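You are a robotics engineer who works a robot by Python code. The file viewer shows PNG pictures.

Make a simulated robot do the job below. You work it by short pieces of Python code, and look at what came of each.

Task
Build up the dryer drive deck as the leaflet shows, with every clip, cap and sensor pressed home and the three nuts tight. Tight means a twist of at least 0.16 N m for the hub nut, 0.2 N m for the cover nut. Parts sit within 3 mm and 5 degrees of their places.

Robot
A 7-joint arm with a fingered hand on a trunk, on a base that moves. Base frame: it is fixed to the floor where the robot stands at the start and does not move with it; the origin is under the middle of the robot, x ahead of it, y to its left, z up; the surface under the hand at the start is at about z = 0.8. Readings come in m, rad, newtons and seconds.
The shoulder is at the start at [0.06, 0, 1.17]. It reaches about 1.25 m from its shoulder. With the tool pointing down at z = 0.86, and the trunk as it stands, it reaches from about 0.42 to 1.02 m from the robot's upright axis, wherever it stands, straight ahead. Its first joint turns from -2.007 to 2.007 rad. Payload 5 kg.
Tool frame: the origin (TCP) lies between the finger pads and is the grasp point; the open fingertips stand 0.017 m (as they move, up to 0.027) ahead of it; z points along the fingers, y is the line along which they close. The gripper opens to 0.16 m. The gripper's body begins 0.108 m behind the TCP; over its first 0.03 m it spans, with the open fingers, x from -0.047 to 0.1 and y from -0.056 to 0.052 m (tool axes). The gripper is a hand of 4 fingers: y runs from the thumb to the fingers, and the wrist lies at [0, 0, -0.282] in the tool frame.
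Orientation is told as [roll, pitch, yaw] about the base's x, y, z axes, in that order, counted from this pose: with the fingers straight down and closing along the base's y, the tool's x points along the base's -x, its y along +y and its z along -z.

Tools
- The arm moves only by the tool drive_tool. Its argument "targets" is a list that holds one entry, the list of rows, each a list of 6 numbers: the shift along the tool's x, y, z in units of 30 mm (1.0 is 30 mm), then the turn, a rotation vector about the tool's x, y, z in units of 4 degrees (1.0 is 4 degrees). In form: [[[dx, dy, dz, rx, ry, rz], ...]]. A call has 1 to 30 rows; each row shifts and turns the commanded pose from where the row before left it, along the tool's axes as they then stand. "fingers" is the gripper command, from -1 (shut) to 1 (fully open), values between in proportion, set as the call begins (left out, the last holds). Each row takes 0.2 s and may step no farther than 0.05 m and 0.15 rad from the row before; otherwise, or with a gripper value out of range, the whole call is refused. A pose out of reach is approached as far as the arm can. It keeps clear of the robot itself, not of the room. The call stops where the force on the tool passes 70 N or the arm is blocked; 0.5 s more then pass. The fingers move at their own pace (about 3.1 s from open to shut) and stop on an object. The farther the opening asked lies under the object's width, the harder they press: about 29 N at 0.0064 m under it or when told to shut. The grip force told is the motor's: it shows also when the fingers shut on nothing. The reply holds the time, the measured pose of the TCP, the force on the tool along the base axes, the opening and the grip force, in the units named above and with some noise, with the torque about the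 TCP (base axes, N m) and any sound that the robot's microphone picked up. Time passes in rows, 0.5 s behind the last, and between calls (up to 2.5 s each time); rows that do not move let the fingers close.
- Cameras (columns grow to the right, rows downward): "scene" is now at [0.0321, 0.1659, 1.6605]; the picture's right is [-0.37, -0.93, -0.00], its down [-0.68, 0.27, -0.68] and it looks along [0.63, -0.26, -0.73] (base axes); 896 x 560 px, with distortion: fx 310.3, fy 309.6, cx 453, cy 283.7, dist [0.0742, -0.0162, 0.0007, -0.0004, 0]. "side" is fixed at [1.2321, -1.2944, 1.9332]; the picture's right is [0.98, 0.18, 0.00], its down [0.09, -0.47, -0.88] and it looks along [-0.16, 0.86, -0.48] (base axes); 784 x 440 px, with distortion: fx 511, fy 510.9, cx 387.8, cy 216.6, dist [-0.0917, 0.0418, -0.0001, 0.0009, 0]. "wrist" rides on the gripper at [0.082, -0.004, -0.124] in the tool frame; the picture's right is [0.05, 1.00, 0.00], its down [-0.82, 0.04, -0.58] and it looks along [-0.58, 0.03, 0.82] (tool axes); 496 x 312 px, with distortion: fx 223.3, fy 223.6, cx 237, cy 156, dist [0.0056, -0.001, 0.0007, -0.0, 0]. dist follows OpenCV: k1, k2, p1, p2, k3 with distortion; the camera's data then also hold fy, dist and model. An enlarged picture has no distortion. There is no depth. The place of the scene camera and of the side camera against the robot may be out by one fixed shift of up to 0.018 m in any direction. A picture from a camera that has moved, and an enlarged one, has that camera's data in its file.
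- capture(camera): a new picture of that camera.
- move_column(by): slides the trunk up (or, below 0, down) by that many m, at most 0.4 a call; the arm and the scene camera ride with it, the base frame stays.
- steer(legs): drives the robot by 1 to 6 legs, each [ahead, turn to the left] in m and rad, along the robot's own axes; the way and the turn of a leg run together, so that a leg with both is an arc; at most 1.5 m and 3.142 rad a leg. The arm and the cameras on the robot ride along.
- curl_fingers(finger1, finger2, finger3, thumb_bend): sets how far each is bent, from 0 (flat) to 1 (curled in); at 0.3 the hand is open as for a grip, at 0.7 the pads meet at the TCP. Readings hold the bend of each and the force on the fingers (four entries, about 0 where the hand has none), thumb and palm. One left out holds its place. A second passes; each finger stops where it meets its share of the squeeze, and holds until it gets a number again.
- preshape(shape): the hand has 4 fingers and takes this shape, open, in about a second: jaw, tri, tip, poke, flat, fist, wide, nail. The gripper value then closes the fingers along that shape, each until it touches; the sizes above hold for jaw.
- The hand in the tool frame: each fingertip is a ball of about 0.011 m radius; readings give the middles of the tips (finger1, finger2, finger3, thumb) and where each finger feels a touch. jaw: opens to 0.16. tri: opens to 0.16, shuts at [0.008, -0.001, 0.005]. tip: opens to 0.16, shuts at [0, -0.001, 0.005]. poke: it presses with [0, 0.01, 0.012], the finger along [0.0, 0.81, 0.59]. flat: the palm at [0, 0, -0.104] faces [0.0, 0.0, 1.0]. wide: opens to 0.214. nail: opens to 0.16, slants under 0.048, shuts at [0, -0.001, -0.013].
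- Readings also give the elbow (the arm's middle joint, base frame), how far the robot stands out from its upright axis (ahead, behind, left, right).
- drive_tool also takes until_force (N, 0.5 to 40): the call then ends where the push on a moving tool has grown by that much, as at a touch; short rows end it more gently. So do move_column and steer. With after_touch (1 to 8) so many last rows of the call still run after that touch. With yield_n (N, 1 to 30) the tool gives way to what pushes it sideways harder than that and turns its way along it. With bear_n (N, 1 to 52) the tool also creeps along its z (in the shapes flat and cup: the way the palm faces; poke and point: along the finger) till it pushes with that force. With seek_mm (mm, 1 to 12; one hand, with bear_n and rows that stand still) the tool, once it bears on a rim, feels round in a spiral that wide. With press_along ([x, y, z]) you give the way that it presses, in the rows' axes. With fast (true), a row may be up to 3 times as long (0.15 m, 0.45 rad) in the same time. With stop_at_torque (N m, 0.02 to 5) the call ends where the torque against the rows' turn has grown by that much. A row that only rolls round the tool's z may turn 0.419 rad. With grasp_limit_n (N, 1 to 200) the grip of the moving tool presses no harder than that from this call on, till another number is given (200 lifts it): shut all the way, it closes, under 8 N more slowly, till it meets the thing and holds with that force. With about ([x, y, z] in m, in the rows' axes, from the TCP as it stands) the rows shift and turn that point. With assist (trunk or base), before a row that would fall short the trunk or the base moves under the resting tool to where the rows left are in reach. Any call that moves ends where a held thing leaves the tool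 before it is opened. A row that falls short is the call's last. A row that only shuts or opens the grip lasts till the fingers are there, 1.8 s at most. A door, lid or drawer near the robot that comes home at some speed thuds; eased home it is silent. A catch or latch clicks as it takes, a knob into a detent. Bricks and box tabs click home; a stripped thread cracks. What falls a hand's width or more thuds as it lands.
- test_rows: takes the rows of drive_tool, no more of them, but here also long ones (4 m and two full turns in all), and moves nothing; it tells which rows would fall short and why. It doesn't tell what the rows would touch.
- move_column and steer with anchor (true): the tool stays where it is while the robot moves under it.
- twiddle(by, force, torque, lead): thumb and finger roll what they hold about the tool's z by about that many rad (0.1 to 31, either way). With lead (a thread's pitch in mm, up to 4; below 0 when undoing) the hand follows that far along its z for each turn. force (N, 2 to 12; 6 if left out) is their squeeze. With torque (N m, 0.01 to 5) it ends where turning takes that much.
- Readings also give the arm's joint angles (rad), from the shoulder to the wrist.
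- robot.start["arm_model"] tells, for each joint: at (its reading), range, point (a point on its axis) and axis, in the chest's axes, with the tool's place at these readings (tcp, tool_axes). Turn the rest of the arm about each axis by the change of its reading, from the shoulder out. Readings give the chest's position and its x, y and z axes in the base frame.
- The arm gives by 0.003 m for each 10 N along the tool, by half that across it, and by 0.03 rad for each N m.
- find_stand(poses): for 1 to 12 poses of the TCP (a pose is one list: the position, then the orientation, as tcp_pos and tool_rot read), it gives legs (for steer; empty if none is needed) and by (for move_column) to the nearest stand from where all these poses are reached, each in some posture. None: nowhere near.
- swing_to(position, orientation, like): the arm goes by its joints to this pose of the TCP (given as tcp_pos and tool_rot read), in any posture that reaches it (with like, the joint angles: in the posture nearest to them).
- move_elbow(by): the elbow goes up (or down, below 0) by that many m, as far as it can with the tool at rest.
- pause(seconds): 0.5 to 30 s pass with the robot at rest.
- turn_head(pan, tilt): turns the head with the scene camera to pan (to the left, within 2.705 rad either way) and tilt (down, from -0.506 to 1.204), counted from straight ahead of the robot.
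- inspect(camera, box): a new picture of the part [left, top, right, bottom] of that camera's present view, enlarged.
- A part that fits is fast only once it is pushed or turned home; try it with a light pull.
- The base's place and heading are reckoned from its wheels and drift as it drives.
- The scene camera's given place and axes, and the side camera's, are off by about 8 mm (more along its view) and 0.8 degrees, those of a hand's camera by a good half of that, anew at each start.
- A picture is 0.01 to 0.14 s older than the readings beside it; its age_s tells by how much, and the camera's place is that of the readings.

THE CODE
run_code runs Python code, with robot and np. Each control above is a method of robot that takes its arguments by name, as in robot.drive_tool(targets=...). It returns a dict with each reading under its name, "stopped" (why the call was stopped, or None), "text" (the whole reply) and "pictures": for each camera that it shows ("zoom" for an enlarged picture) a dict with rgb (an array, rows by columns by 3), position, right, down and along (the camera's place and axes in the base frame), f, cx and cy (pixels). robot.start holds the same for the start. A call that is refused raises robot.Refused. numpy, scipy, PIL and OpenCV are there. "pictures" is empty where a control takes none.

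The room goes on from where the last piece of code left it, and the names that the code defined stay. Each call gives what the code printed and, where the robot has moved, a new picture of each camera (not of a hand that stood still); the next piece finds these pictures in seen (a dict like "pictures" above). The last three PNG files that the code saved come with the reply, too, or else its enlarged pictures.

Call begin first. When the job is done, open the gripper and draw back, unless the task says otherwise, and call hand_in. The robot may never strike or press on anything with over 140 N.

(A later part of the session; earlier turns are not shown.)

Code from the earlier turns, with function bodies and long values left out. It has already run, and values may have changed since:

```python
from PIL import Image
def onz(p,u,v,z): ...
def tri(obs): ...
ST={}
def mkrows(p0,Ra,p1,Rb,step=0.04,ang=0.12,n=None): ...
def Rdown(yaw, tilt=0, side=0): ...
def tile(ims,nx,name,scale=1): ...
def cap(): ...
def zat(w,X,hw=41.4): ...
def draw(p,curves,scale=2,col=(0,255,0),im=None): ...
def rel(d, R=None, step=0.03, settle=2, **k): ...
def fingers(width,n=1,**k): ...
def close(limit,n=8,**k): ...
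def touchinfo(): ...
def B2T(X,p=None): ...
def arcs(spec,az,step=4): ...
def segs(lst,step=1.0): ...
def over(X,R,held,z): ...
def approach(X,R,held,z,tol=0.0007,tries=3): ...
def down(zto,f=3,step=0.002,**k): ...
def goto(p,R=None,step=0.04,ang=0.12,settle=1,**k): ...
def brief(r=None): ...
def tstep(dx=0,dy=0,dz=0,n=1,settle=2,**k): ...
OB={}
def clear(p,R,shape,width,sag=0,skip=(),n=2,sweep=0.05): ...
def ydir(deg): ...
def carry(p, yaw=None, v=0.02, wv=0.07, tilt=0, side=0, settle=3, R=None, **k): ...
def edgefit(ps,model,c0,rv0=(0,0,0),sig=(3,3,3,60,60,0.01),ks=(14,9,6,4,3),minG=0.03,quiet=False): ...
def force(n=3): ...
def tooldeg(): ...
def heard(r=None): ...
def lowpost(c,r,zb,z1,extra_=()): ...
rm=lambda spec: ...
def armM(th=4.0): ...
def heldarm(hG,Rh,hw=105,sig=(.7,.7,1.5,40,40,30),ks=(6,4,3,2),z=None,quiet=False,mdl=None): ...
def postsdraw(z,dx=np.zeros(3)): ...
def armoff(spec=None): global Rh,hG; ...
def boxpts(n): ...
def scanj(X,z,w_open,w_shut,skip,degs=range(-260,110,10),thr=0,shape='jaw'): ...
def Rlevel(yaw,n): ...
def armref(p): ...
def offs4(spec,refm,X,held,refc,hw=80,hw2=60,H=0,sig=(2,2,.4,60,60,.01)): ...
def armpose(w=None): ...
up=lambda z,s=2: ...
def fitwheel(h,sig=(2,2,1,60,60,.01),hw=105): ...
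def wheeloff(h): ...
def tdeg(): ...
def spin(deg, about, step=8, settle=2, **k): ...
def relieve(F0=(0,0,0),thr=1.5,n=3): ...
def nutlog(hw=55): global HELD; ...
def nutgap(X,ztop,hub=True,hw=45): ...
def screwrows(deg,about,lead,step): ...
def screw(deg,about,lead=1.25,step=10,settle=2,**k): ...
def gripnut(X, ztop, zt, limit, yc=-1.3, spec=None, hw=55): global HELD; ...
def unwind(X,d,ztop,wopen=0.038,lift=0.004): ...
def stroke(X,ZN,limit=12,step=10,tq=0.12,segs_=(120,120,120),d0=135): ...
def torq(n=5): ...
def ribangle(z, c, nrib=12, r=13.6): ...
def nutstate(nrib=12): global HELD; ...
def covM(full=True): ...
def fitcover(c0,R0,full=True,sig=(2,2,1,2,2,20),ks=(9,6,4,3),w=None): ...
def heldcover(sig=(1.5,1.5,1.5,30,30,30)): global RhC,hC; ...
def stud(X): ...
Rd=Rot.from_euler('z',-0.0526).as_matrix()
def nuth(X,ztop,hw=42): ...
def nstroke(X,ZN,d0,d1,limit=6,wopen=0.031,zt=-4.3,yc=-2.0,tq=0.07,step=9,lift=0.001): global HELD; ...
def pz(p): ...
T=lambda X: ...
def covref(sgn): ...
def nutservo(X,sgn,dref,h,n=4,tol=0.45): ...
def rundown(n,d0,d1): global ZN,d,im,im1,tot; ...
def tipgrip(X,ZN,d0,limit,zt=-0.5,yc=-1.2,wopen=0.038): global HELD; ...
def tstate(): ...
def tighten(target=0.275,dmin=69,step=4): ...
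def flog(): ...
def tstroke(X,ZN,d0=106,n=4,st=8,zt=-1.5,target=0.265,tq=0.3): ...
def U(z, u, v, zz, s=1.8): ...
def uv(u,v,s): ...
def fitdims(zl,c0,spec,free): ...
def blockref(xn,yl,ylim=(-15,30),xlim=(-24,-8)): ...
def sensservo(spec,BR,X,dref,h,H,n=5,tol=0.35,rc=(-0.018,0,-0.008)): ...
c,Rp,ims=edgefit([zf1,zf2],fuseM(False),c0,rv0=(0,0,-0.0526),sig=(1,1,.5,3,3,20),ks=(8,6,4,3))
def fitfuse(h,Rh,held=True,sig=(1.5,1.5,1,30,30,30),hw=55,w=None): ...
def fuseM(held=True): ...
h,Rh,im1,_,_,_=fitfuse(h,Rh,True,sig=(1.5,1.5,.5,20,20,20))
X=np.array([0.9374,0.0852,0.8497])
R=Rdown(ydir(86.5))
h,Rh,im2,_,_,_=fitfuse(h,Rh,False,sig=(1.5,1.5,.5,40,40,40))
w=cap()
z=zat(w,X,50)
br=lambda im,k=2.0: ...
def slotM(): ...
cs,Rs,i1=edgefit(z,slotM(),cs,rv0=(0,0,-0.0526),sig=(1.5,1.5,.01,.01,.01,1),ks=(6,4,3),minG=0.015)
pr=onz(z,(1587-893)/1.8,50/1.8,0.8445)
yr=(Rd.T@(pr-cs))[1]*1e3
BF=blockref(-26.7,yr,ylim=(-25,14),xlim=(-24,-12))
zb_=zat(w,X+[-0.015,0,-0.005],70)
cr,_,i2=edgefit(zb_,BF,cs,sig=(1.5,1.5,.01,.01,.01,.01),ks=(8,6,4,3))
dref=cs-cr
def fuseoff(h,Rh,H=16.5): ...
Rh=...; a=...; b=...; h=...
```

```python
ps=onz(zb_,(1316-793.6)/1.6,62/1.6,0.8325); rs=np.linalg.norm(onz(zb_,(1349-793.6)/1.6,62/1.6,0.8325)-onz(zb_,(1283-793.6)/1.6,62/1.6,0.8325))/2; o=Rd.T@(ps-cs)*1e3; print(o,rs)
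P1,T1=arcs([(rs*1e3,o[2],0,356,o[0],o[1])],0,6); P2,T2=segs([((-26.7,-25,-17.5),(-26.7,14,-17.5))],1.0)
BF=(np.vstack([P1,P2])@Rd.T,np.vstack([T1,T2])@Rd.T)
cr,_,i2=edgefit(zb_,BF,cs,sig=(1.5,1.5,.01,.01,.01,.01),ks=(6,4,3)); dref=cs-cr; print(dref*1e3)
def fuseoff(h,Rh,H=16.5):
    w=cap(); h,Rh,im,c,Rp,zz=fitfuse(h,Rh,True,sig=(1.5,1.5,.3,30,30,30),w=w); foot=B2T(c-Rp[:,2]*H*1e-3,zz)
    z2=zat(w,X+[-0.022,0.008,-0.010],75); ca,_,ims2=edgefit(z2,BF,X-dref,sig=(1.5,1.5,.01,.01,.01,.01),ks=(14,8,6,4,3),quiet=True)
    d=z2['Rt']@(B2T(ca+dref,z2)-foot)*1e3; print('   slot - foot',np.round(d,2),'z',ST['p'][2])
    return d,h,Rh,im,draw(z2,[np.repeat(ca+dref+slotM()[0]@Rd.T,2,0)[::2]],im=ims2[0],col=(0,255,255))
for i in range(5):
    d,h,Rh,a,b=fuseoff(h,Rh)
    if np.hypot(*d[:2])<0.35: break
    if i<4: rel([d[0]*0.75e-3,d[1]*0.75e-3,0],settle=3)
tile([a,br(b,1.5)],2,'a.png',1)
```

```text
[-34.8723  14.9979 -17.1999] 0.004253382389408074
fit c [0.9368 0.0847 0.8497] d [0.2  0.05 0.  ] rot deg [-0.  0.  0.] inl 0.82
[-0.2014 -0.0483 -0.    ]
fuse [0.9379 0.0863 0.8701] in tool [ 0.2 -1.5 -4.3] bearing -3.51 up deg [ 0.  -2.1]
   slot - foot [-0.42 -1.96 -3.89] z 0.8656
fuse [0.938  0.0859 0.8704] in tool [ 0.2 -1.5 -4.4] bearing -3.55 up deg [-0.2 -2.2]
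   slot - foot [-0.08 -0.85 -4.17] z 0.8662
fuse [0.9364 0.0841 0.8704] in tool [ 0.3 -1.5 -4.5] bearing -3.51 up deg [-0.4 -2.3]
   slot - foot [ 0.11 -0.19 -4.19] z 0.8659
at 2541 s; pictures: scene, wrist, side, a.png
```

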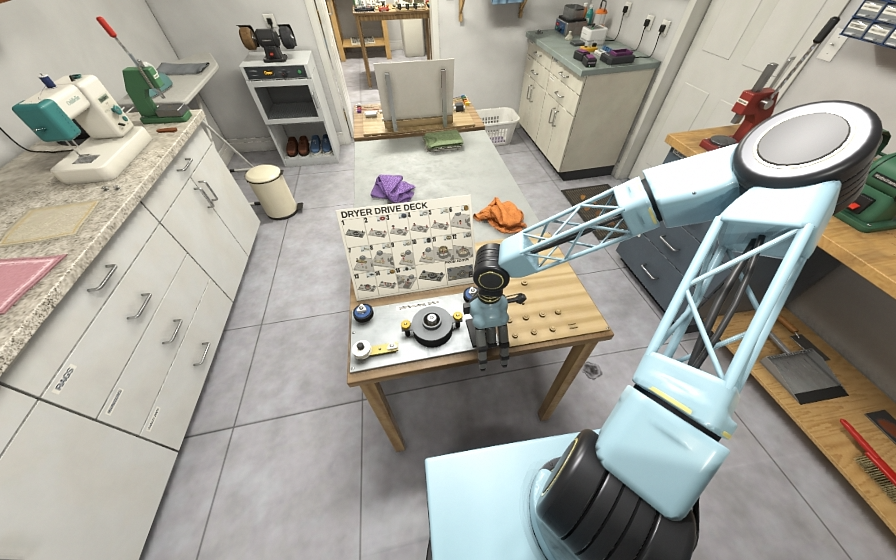

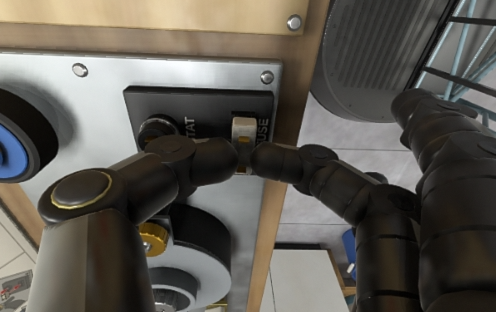

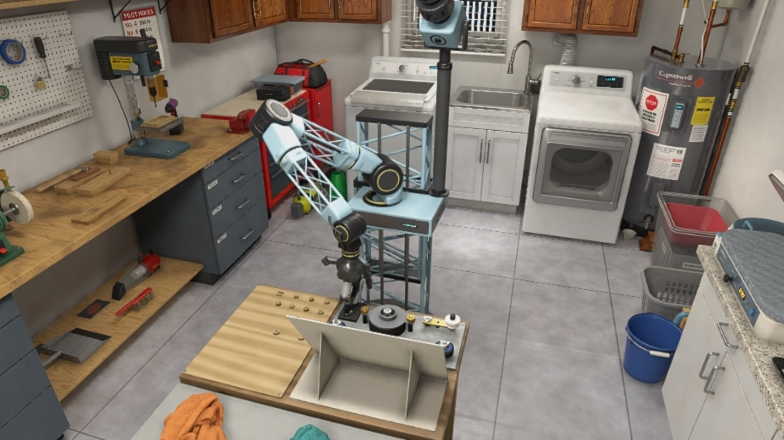

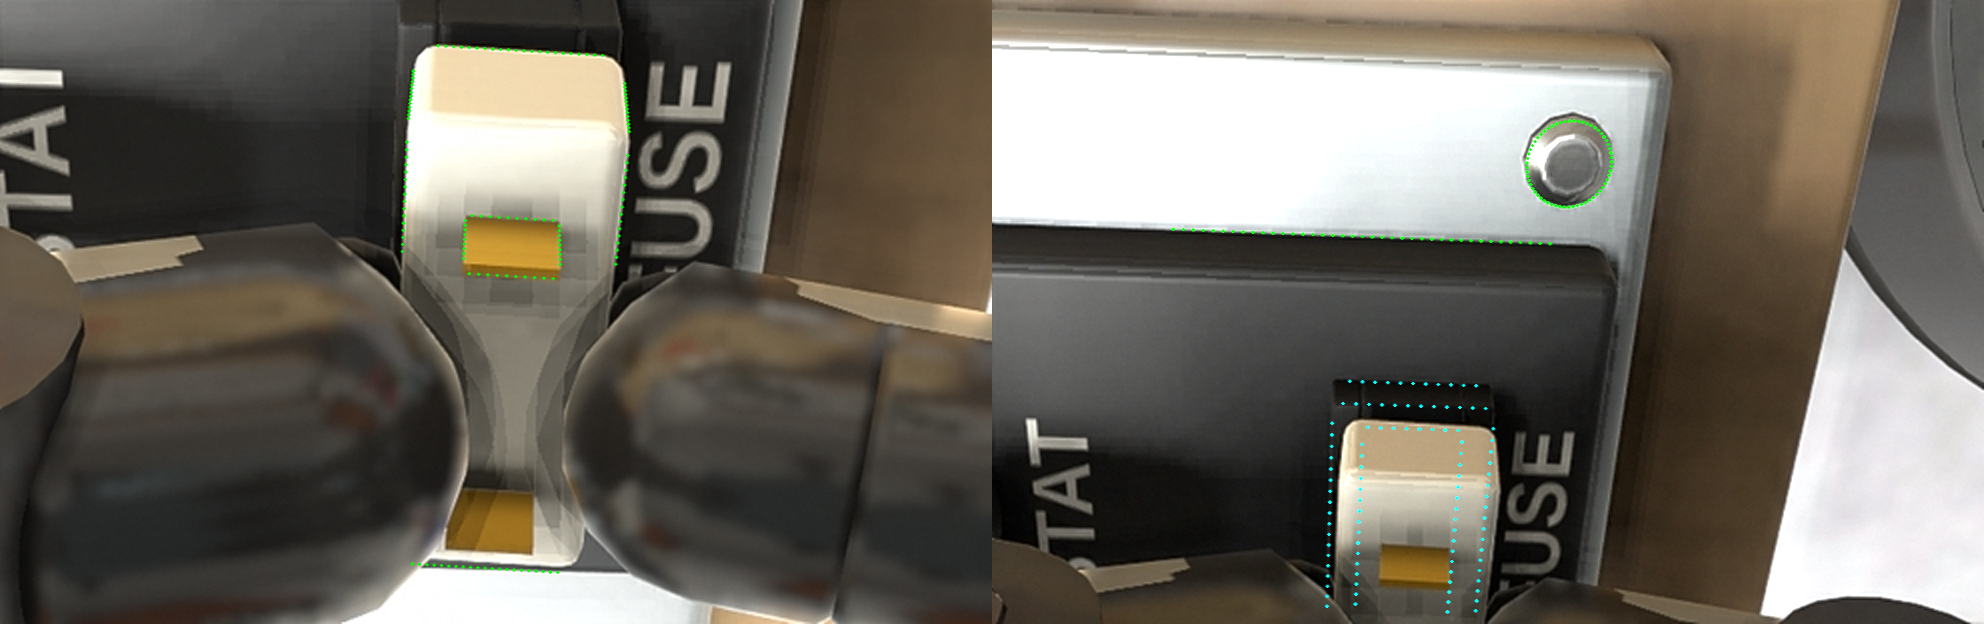

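```python
fuseM0=fuseM
def fuseM(held=True):
    if not held: return fuseM0(False)
    L=[((-18.15,-5.5,-11.1),(-18.15,5.5,-11.1)),((-11.6,-2.6,0),(-11.6,2.6,0)),((-10.8,-2.6,5.9),(-10.8,2.6,5.9)),((10.8,-1.5,0),(10.8,2.6,0)),((11.6,-2.6,5.9),(11.6,2.6,5.9)),((10.9,3,0.5),(10.9,3,5.3)),((14,7,-1.1),(16.5,7,-1.1))]
    for q in(-1,1): L+=[((-16,q*7,-1.1),(-8,q*7,-1.1)),((-17.2,q*7,-2),(-17.2,q*7,-9)),((-11.5,q*3,0.5),(-11.5,q*3,5.3))]
    return segs(L,0.4)
goto(ST['p']-[0,0,0.002],step=0.001,settle=3)
for i in range(4):
    d,h,Rh,a,b=fuseoff(h,Rh)
    if np.hypot(*d[:2])<0.3: break
    if i<3: rel([d[0]*0.75e-3,d[1]*0.75e-3,0],settle=3)
F0=force(); print(F0)
r=down(0.8545,f=3,step=0.0007); print(heard(),force()-F0); touchinfo()
d,h,Rh,a2,b=fuseoff(h,Rh)
tile([a,a2],2,'a.png',1)
```

```text
fuse [0.9365 0.0848 0.8684] in tool [ 0.4 -1.6 -4.4] bearing -3.73 up deg [-2.5 -2.2]
   slot - foot [ 0.6  -0.23 -2.22] z 0.8633
fuse [0.9362 0.0837 0.8686] in tool [ 0.4 -1.6 -4.3] bearing -3.74 up deg [-2.5 -2.2]
   slot - foot [-0.25  0.22 -2.44] z 0.8644
fuse [0.9358 0.0845 0.868 ] in tool [ 0.3 -1.5 -4.2] bearing -3.75 up deg [-2.4 -2. ]
   slot - foot [ 0.15  0.27 -1.79] z 0.8641
fuse [0.9358 0.0846 0.8678] in tool [ 0.3 -1.5 -4. ] bearing -3.73 up deg [-2.3 -1.9]
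   slot - foot [ 0.15  0.23 -1.66] z 0.8641
[ 0.1  0.2 -0.2]
t 2548.1 p [0.9375 0.0851 0.8582] rot [ 0.003  0.005 -0.062] F [1.3 0.1 1.5] T [-0.01 -0.02 -0.01] w 0.005 g 5.8 stop stopped in row 11: the force on the tool changed by as much as was asked; the commanded po
   SOUND ['heard: snap']
['heard: snap'] [ 0.6 -0.5  2.1]
['touch: [-, [-0.0003, 0.006, -0.0021], -, [-0.0001, -0.0078, -0.0023]]']
fuse [0.9373 0.0845 0.8626] in tool [ 0.1 -1.1 -3.9] bearing -3.50 up deg [-2.3  0.1]
   slot - foot [-0.69  0.07  3.62] z 0.8582
at 2549 s; pictures: scene, wrist, side, a.png
```

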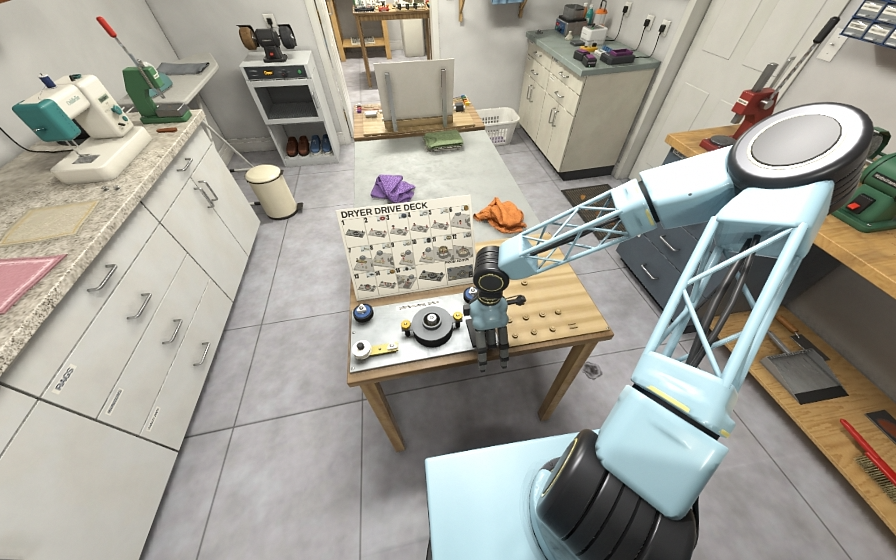

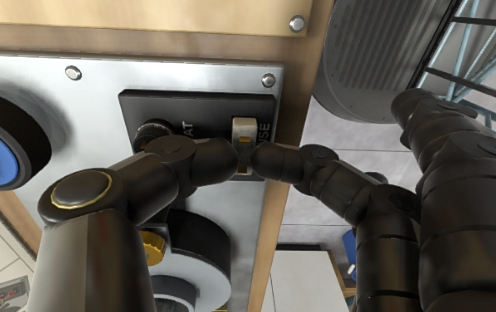

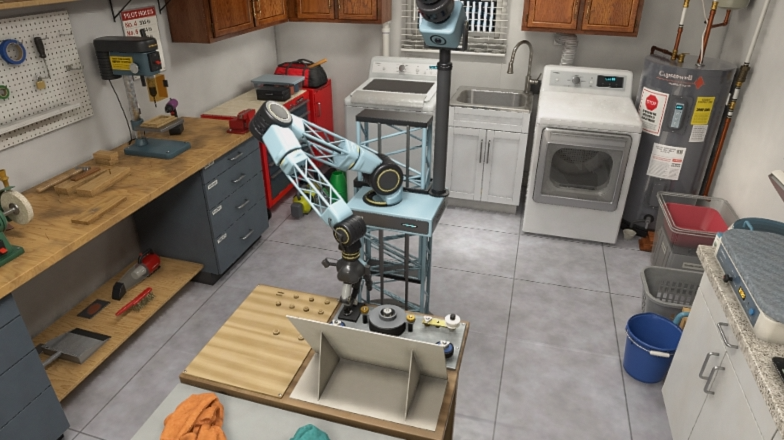

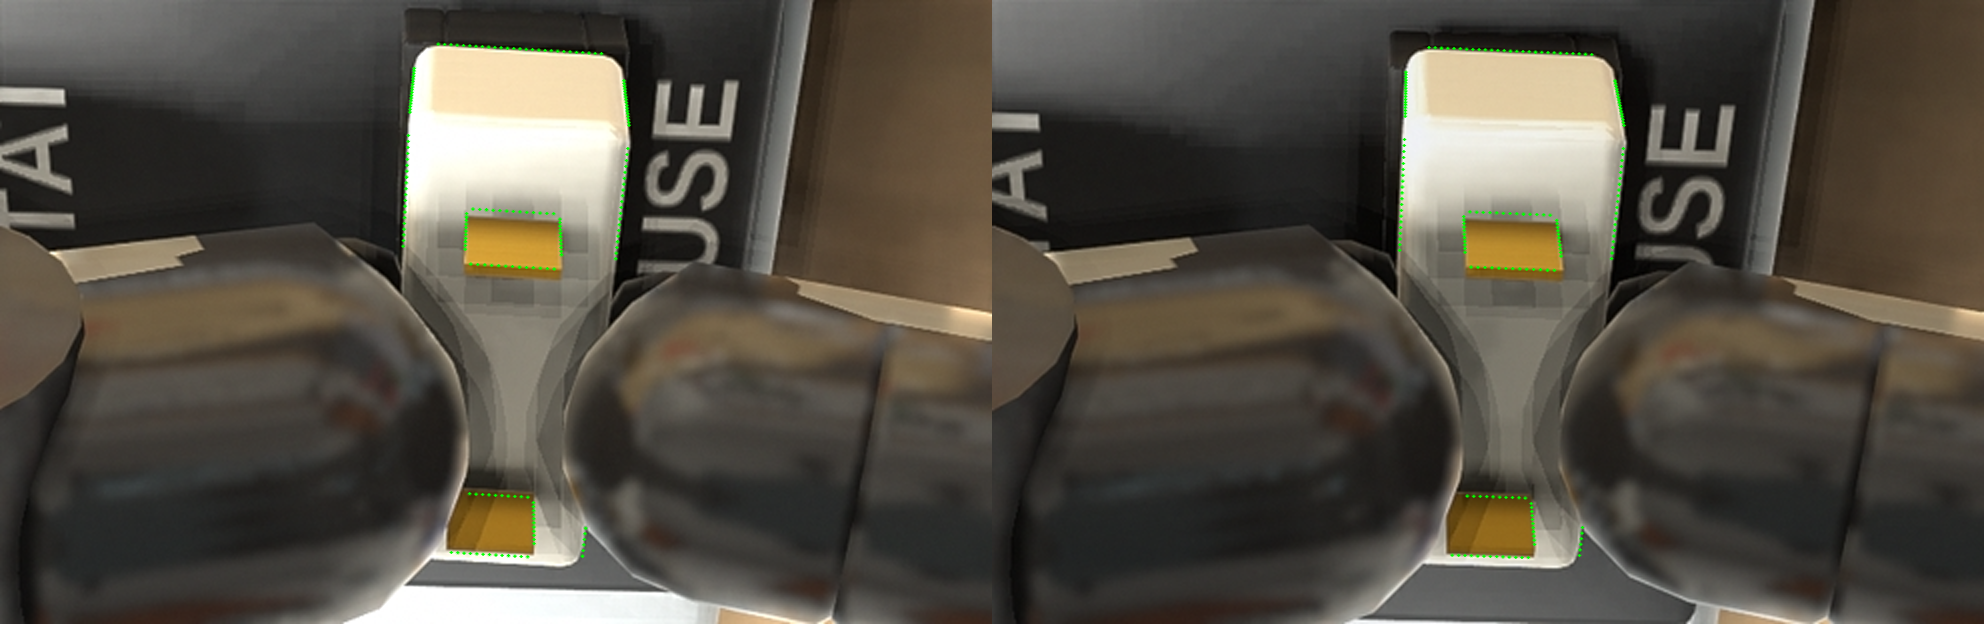

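```python
r=down(0.8545,f=5,step=0.0006); print(heard(),force()-F0); d,h,Rh,a,b=fuseoff(h,Rh)
r=goto(ST['p']+[0,0,0.002],step=0.0005,settle=0,until_force=2.5); brief(); d,h,Rh,a,b=fuseoff(h,Rh)
fingers(0.0105,4); brief(); touchinfo()
goto(ST['p']+[0,0,0.004],step=0.002,settle=0); goto(ST['p']+[0,0,0.028],step=0.005,settle=1); fingers(0.06,4)
c0=np.array([0.9372,0.085,0.8618])
carry([c0[0]+0.03,c0[1],0.905],v=0.02); zg1=zat(cap(),c0-[0,0,0.004],48)
carry([c0[0]-0.045,c0[1],0.895],v=0.02); zg2=zat(cap(),c0-[0,0,0.004],48)
c,Rp,ims=edgefit([zg1,zg2],fuseM(False),c0,rv0=(0,0,-0.0526),sig=(1,1,1,30,30,20),ks=(8,6,4,3))
tile([br(i,1.4) for i in ims],2,'a.png',1)
```

```text
t 2550.3 p [0.9374 0.0851 0.8581] rot [ 0.003  0.005 -0.062] F [0.7 0.8 0.4] T [ 0.02 -0.01 -0.01] w 0.0054 g 6.4 stop stopped in row 5: the force on the tool changed by as much as was asked; the commanded pos
[] [0.5 0.4 1.1]
fuse [0.9374 0.0845 0.8624] in tool [-0.1 -1.1 -3.9] bearing -3.48 up deg [-2.2  0.2]
   slot - foot [-0.77  0.1   3.77] z 0.8581
t 2551.9 p [0.937  0.085  0.8586] rot [ 0.003  0.005 -0.062] F [-0.5 -0.2  1. ] T [-0.01 -0.04  0.  ] w 0.0048 g 6.2 stop stopped in row 2: the force on the tool changed by as much as was asked; the commanded pos
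fuse [0.9372 0.0845 0.8628] in tool [-0.3 -1.  -3.8] bearing -3.53 up deg [-2.3  0.3]
   slot - foot [-0.61  0.14  3.38] z 0.8586
t 2553.8 p [0.9372 0.085  0.8583] rot [ 0.003  0.005 -0.062] F [0.6 0.2 0.1] T [-0.02  0.01 -0.02] w 0.0107 g 0.1 stop 
[]
fit c [0.9367 0.0854 0.8647] d [-0.5   0.37  2.92] rot deg [-0.03  0.54 -3.56] inl 0.57
at 2562 s; pictures: scene, wrist, side, a.png
```

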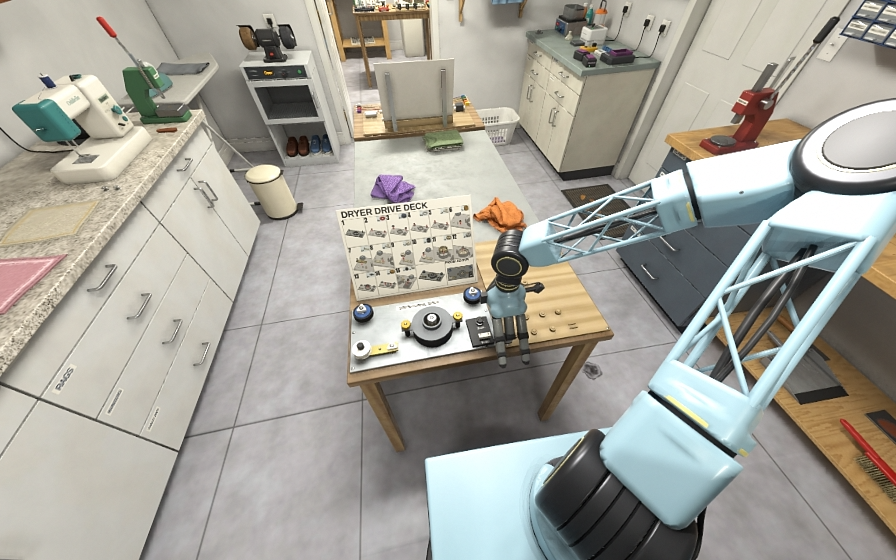

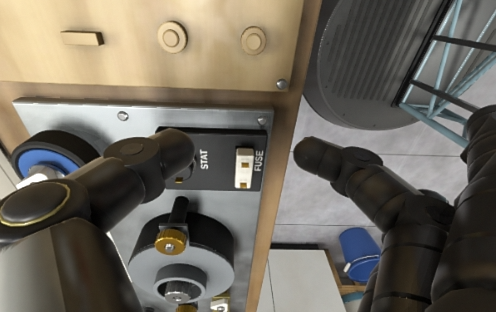

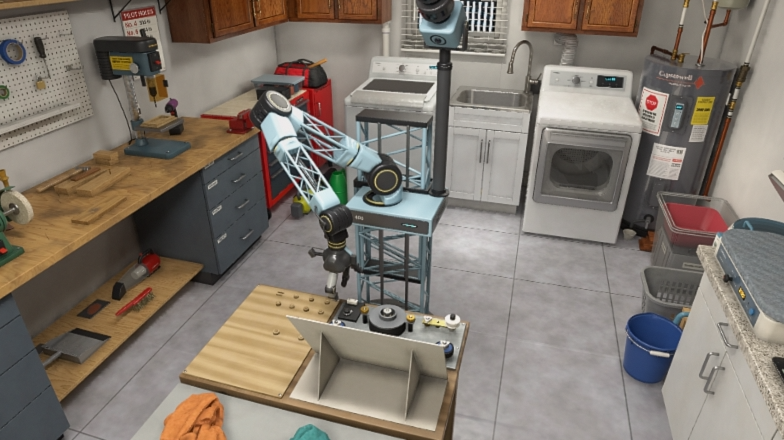

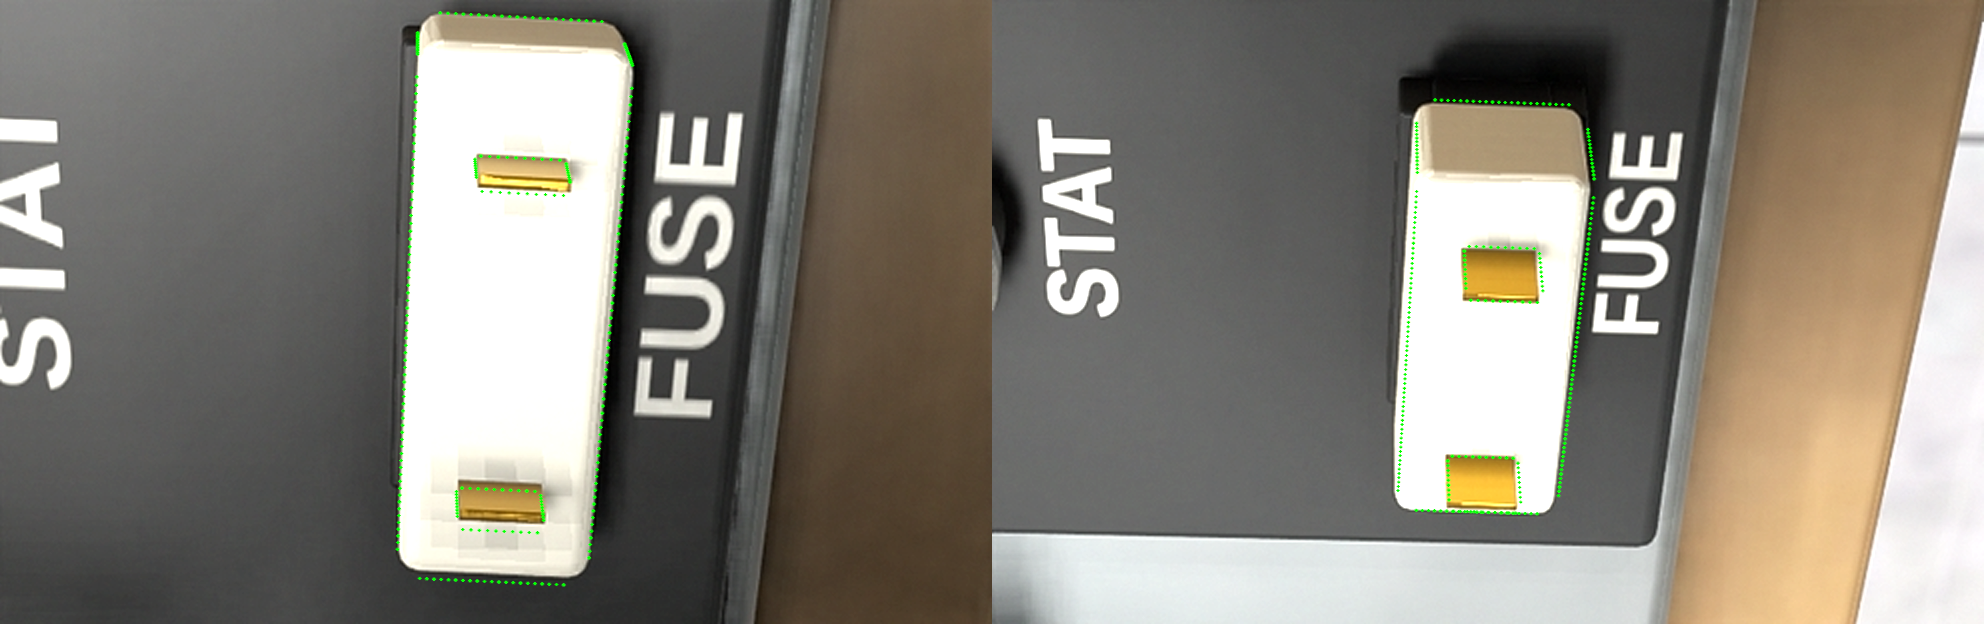

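```python
def t2(a,b): return tri([(zg1,a[0]/2-.25,a[1]/2-.25),(zg2,(b[0]-992)/2-.25,b[1]/2-.25)])
bl=(t2((524,190),(1500,301))+t2((501,522),(1482,507)))/2
tx=[t2((742,113),(1683,131)),t2((637,413),(1593,332)),t2((57,119),(1110,121))]
print('blade tops',bl,'text',np.round(tx,4))
print('body top over block mm',(bl[2]-0.0059-np.mean([t[2] for t in tx]))*1e3)
carry([0.80,0.02,0.98],v=0.035); 
za=robot.inspect(camera='side',box=[330,300,370,323])['pictures']['zoom']['rgb']; zb=robot.inspect(camera='scene',box=[462,318,506,348])['pictures']['zoom']['rgb']
tile([br(za,1.6),br(zb,1.4)],2,'a.png',1.15)
```

```text
blade tops [0.9367 0.0853 0.8709] text [[0.9262 0.1027 0.8469]
 [0.9477 0.0957 0.8476]
 [0.9267 0.0527 0.8432]]
body top over block mm 19.062772313709008
at 2564 s; pictures: scene, wrist, side
```

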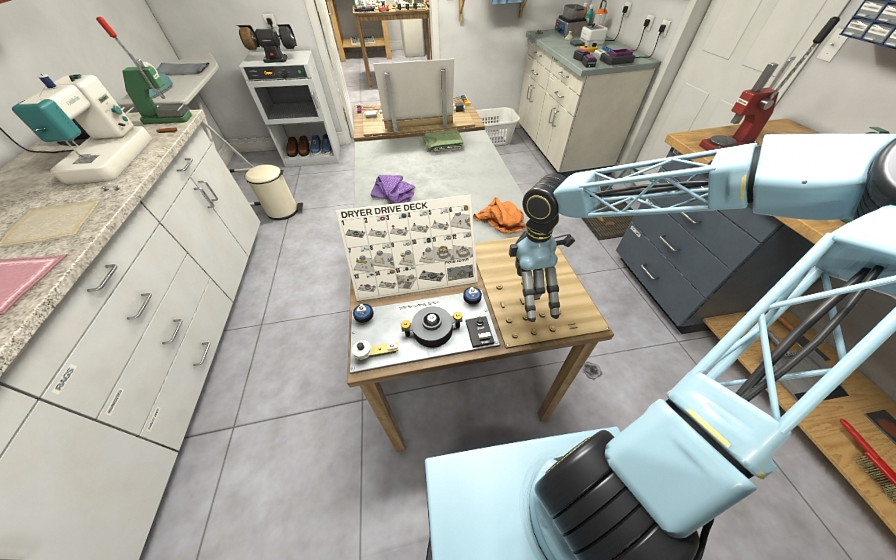

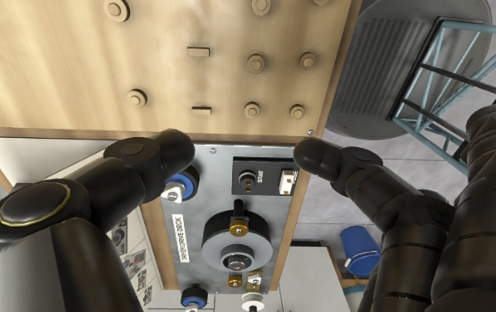

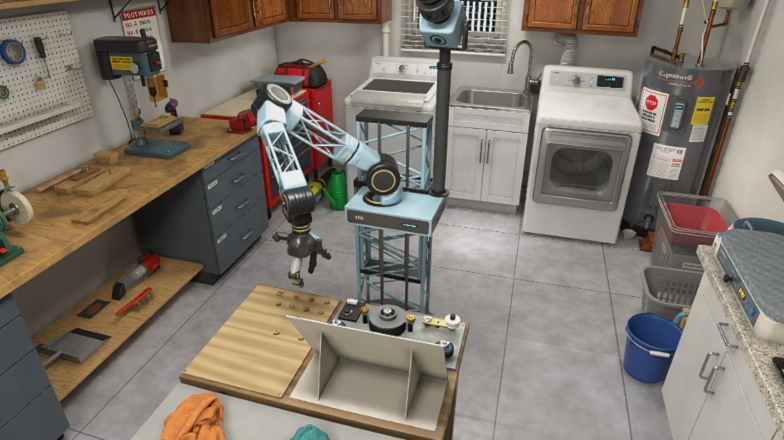

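```python
tile([br(za,1.6),br(zb,1.4)],2,'a.png',1.0)
```

```text
at 2564 s; pictures: a.png
```

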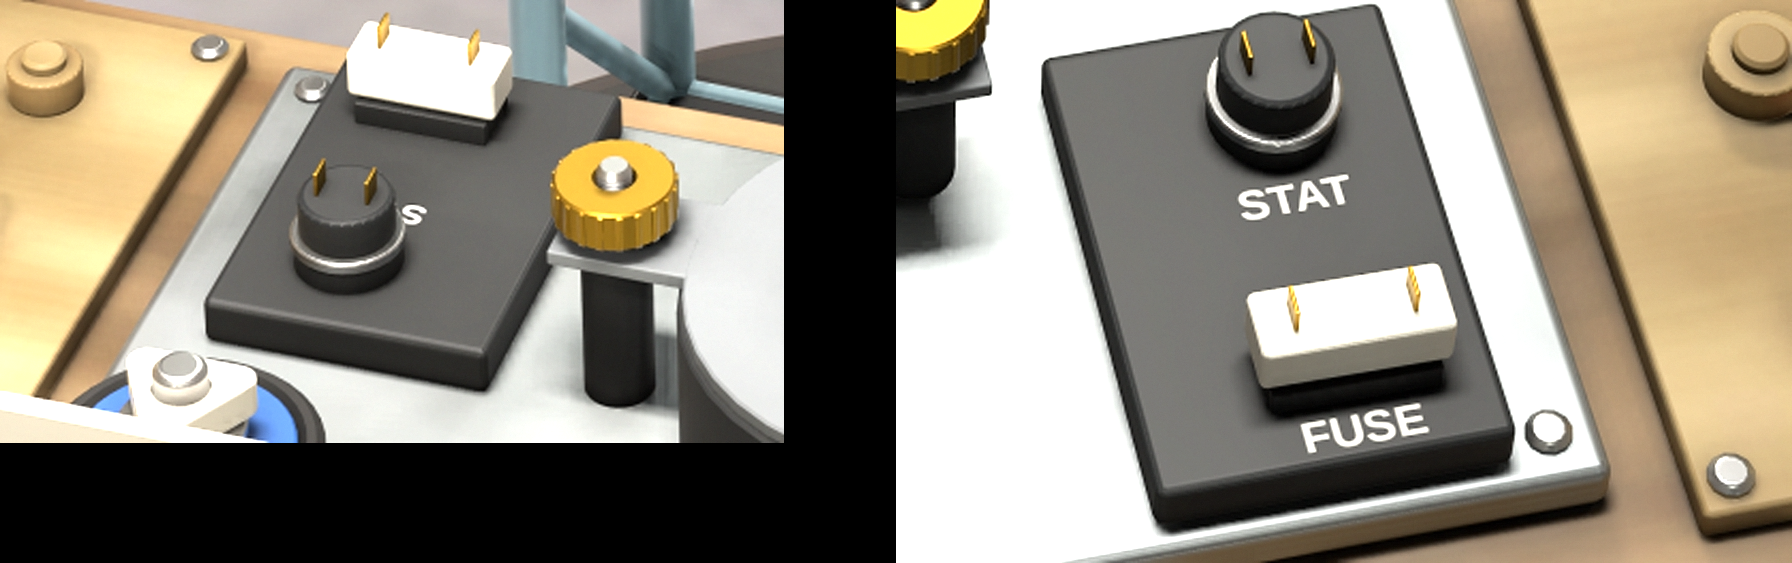

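```python
fingers(0.11,2)
Rt_=Rdown(ydir(87),np.radians(42)); pt=np.array([0.815,0.06,0.905])
print(clear(pt,Rt_,'nail',0.11,0,(),3,0))
print(robot.test_rows(targets=[mkrows(ST['p'],ST['R'],pt+[0,0,0.05],Rt_,n=1)+mkrows(pt+[0,0,0.05],Rt_,pt,Rt_,n=1)])['text'][:600])
```

```text
[(70.0, 'pedc1', 0), (70.1, 'blkB', 1), (70.1, 'pedc2', 0)]
every row is in reach
fingertips at the last pose, as now bent (base frame): [[0.787, 0.185, 0.897], [0.82, 0.124, 0.901], [0.833, 0.18, 0.936], [0.813, -0.008, 0.903]]
at 2569 s; pictures: scene, wrist, side
```

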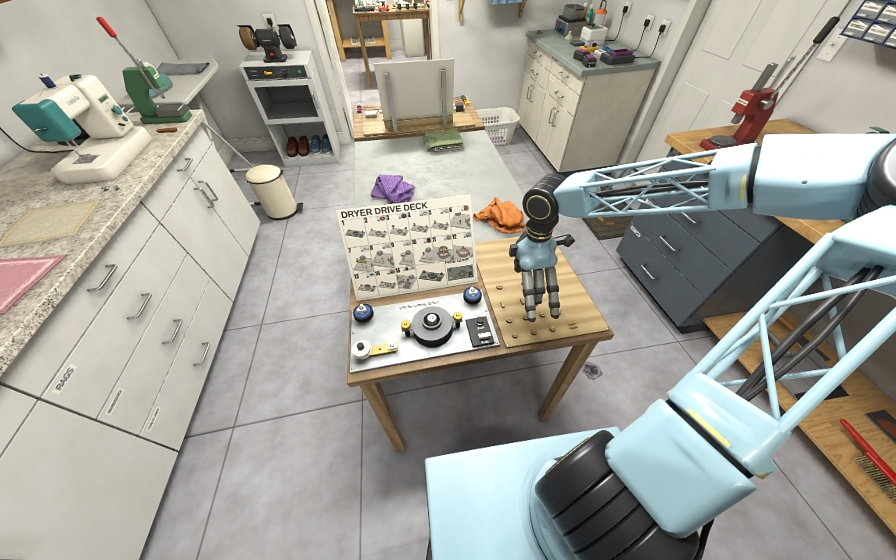

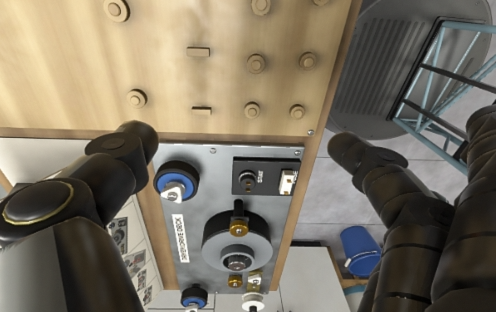

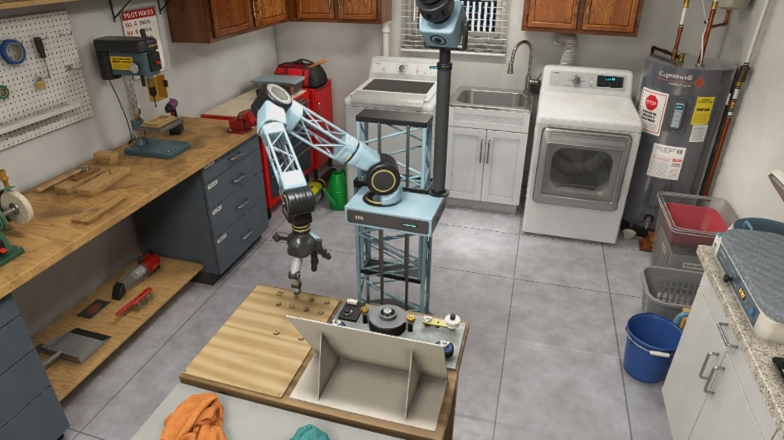

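```python
goto(pt+[0,0,0.05],Rt_,step=0.02,ang=0.07,settle=0); goto(pt-[0,0,0.018],Rt_,step=0.01,settle=3,until_force=5); brief()
w=cap(); v1=zat(w,np.array([0.93,0.058,0.856]),48); v2=zat(w,np.array([1.0,0.015,0.875]),45)
Image.fromarray(br(up(v1,3),1.5)).save('a.png'); Image.fromarray(br(up(v2,3),1.2)).save('b.png')
```

```text
t 2575.2 p [0.8159 0.0587 0.888 ] rot [ 0.    -0.735 -0.049] F [-0.4 -0.4  0.4] T [0.   0.   0.05] w 0.1048 g 0.0 stop
at 2575 s; pictures: scene, wrist, side, a.png, b.png
```

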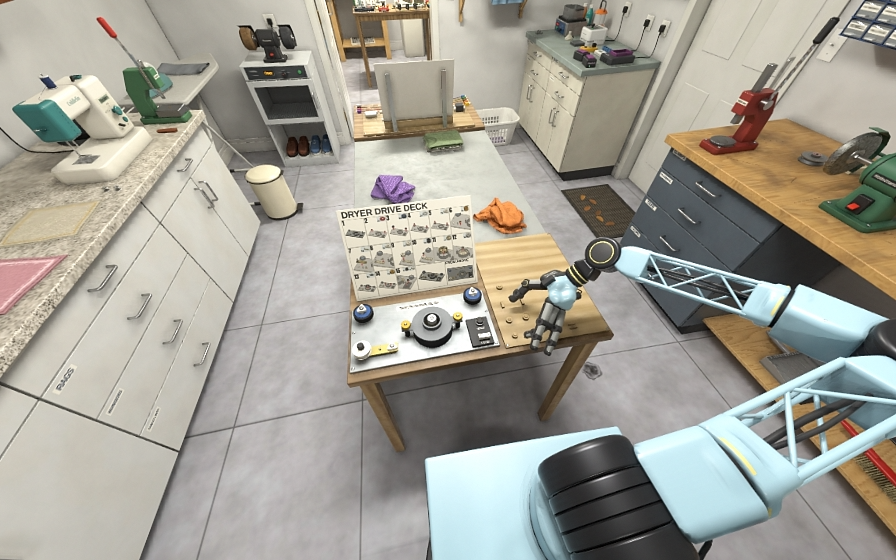

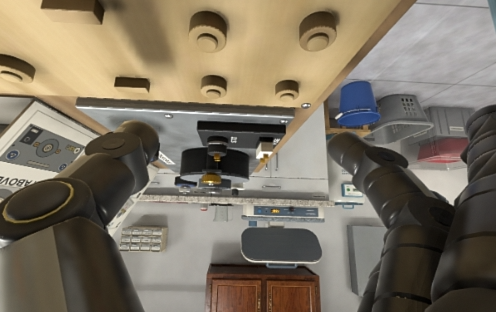

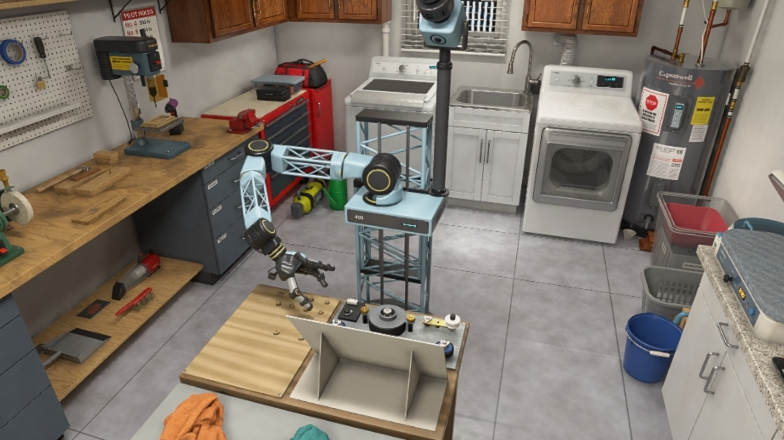

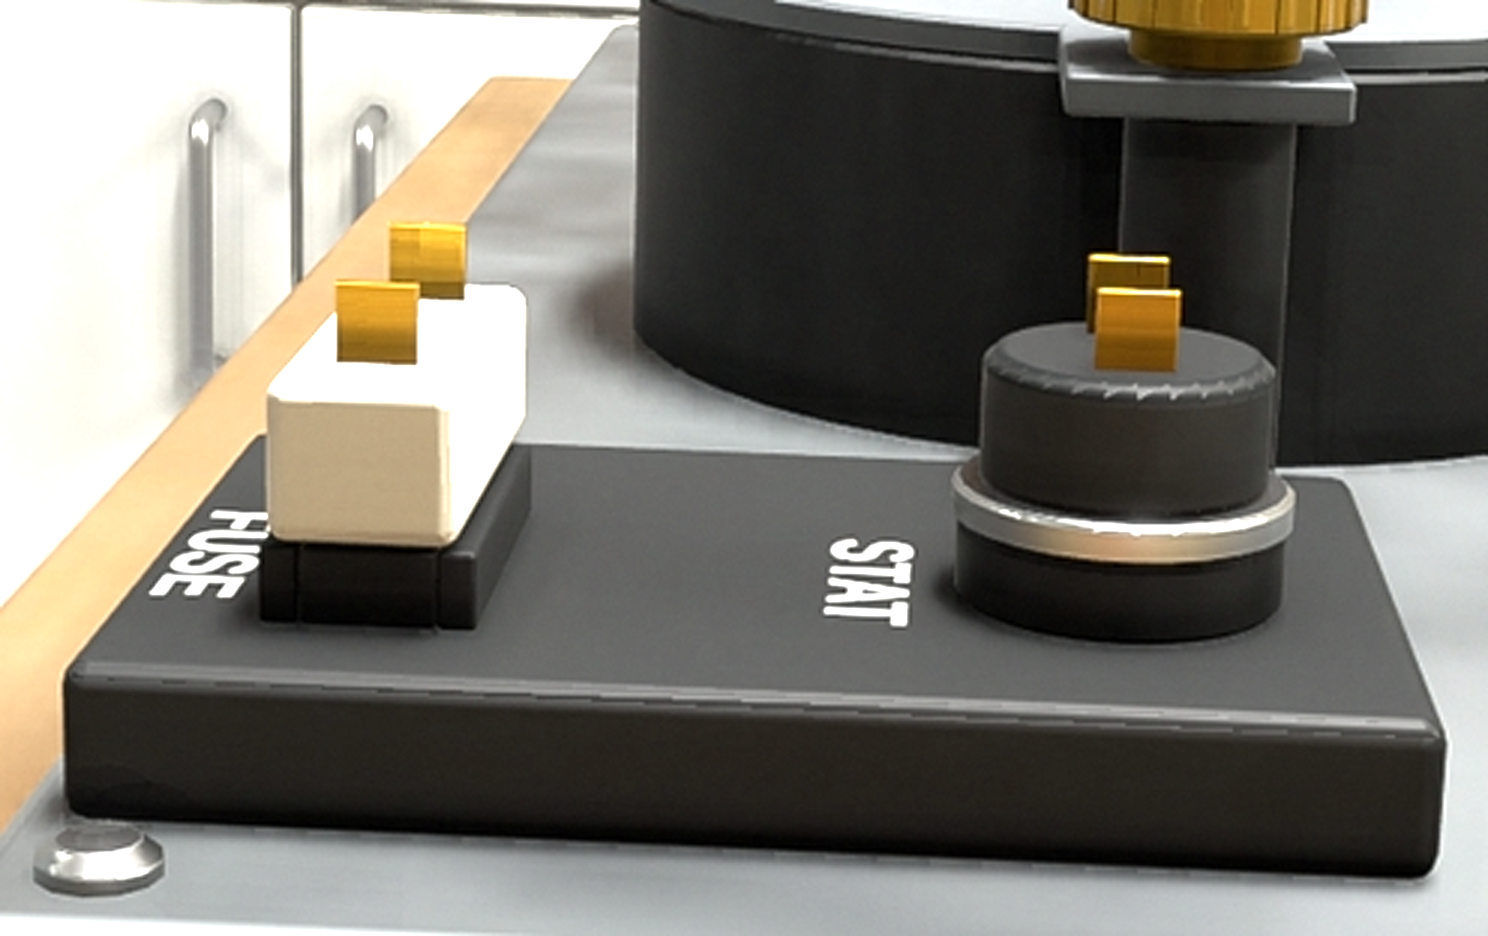

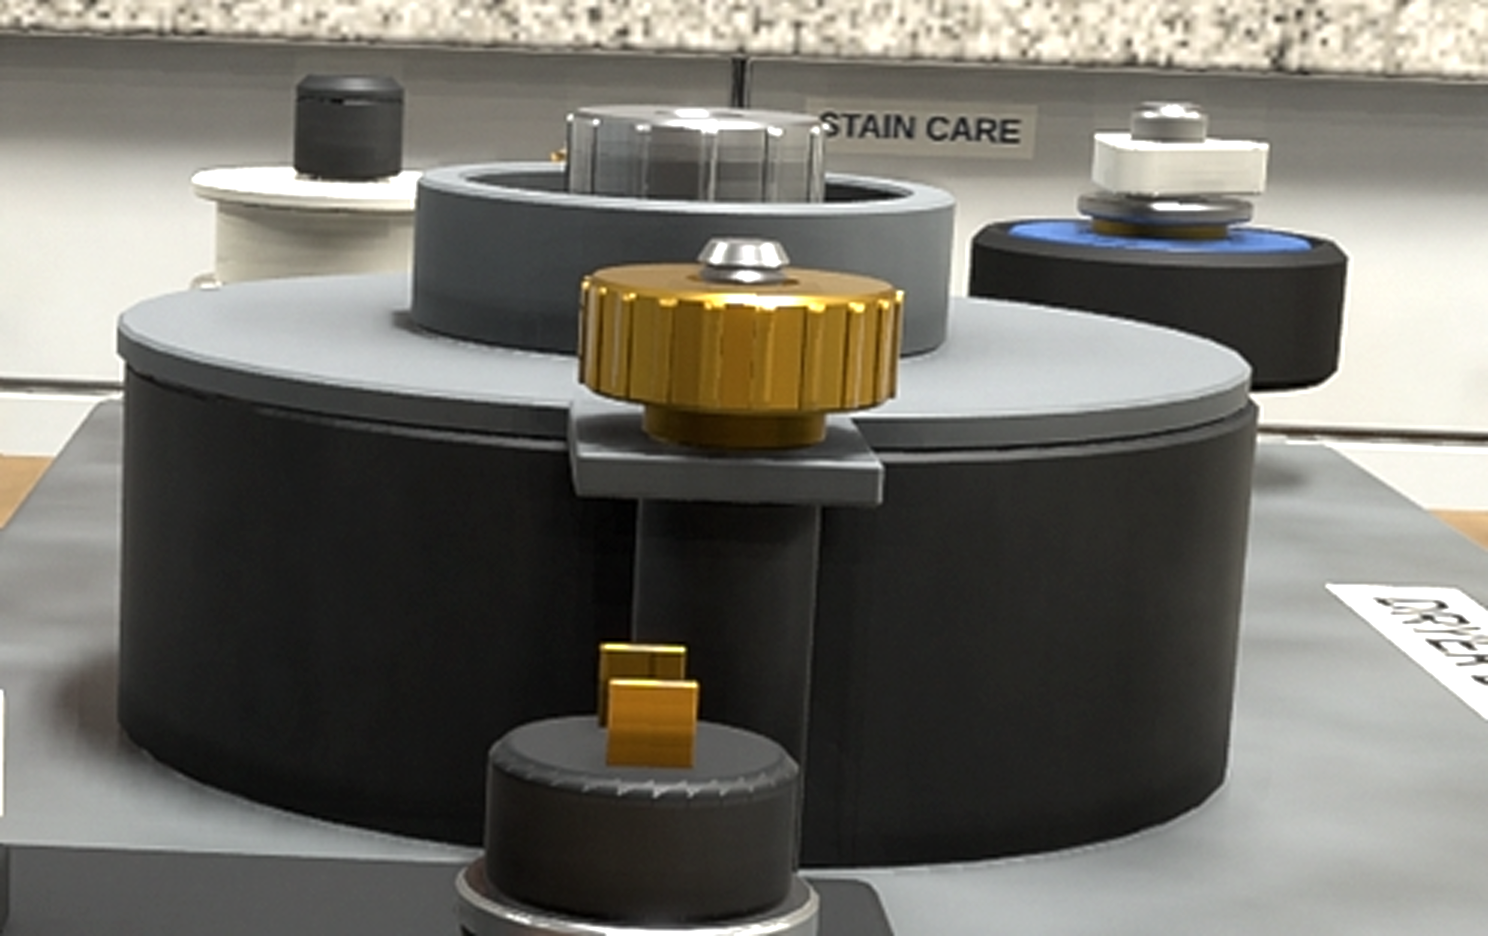

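```python
goto(pt+[0,0,0.06],Rt_,step=0.015,settle=0); goto([0.83,0.05,0.98],Rdown(ydir(87)),step=0.02,ang=0.07,settle=1); ST['yaw']=ydir(87)
fingers(0.13,1)
carry([0.99,-0.02,0.96],v=0.03); w=cap(); a1=zat(w,np.array([0.9296,-0.0675,0.88]),55); a2=zat(w,np.array([1.001,0.0169,0.885]),45)
carry([1.14,0.0128,0.96],v=0.03); w=cap(); a3=zat(w,np.array([1.085,0.0128,0.885]),100)
carry([1.25,0.049,0.94],v=0.03); w=cap(); e,im=armpose(w); a4=zat(w,np.array([1.243,0.049,0.86]),95)
carry([1.30,-0.03,0.96],v=0.03); w=cap(); a5=zat(w,np.array([1.2789,-0.0859,0.88]),55); a6=zat(w,np.array([1.2879,0.047,0.88]),55)
tile([up(v,1) for v in (a1,a2,a3,a4,a5,a6)],3,'a.png',1.3)
```

```text
bearing -3.09 bias [-0.5  0. ] axle y - pad y -0.33 hole y -0.16
at 2590 s; pictures: scene, wrist, side, a.png
```

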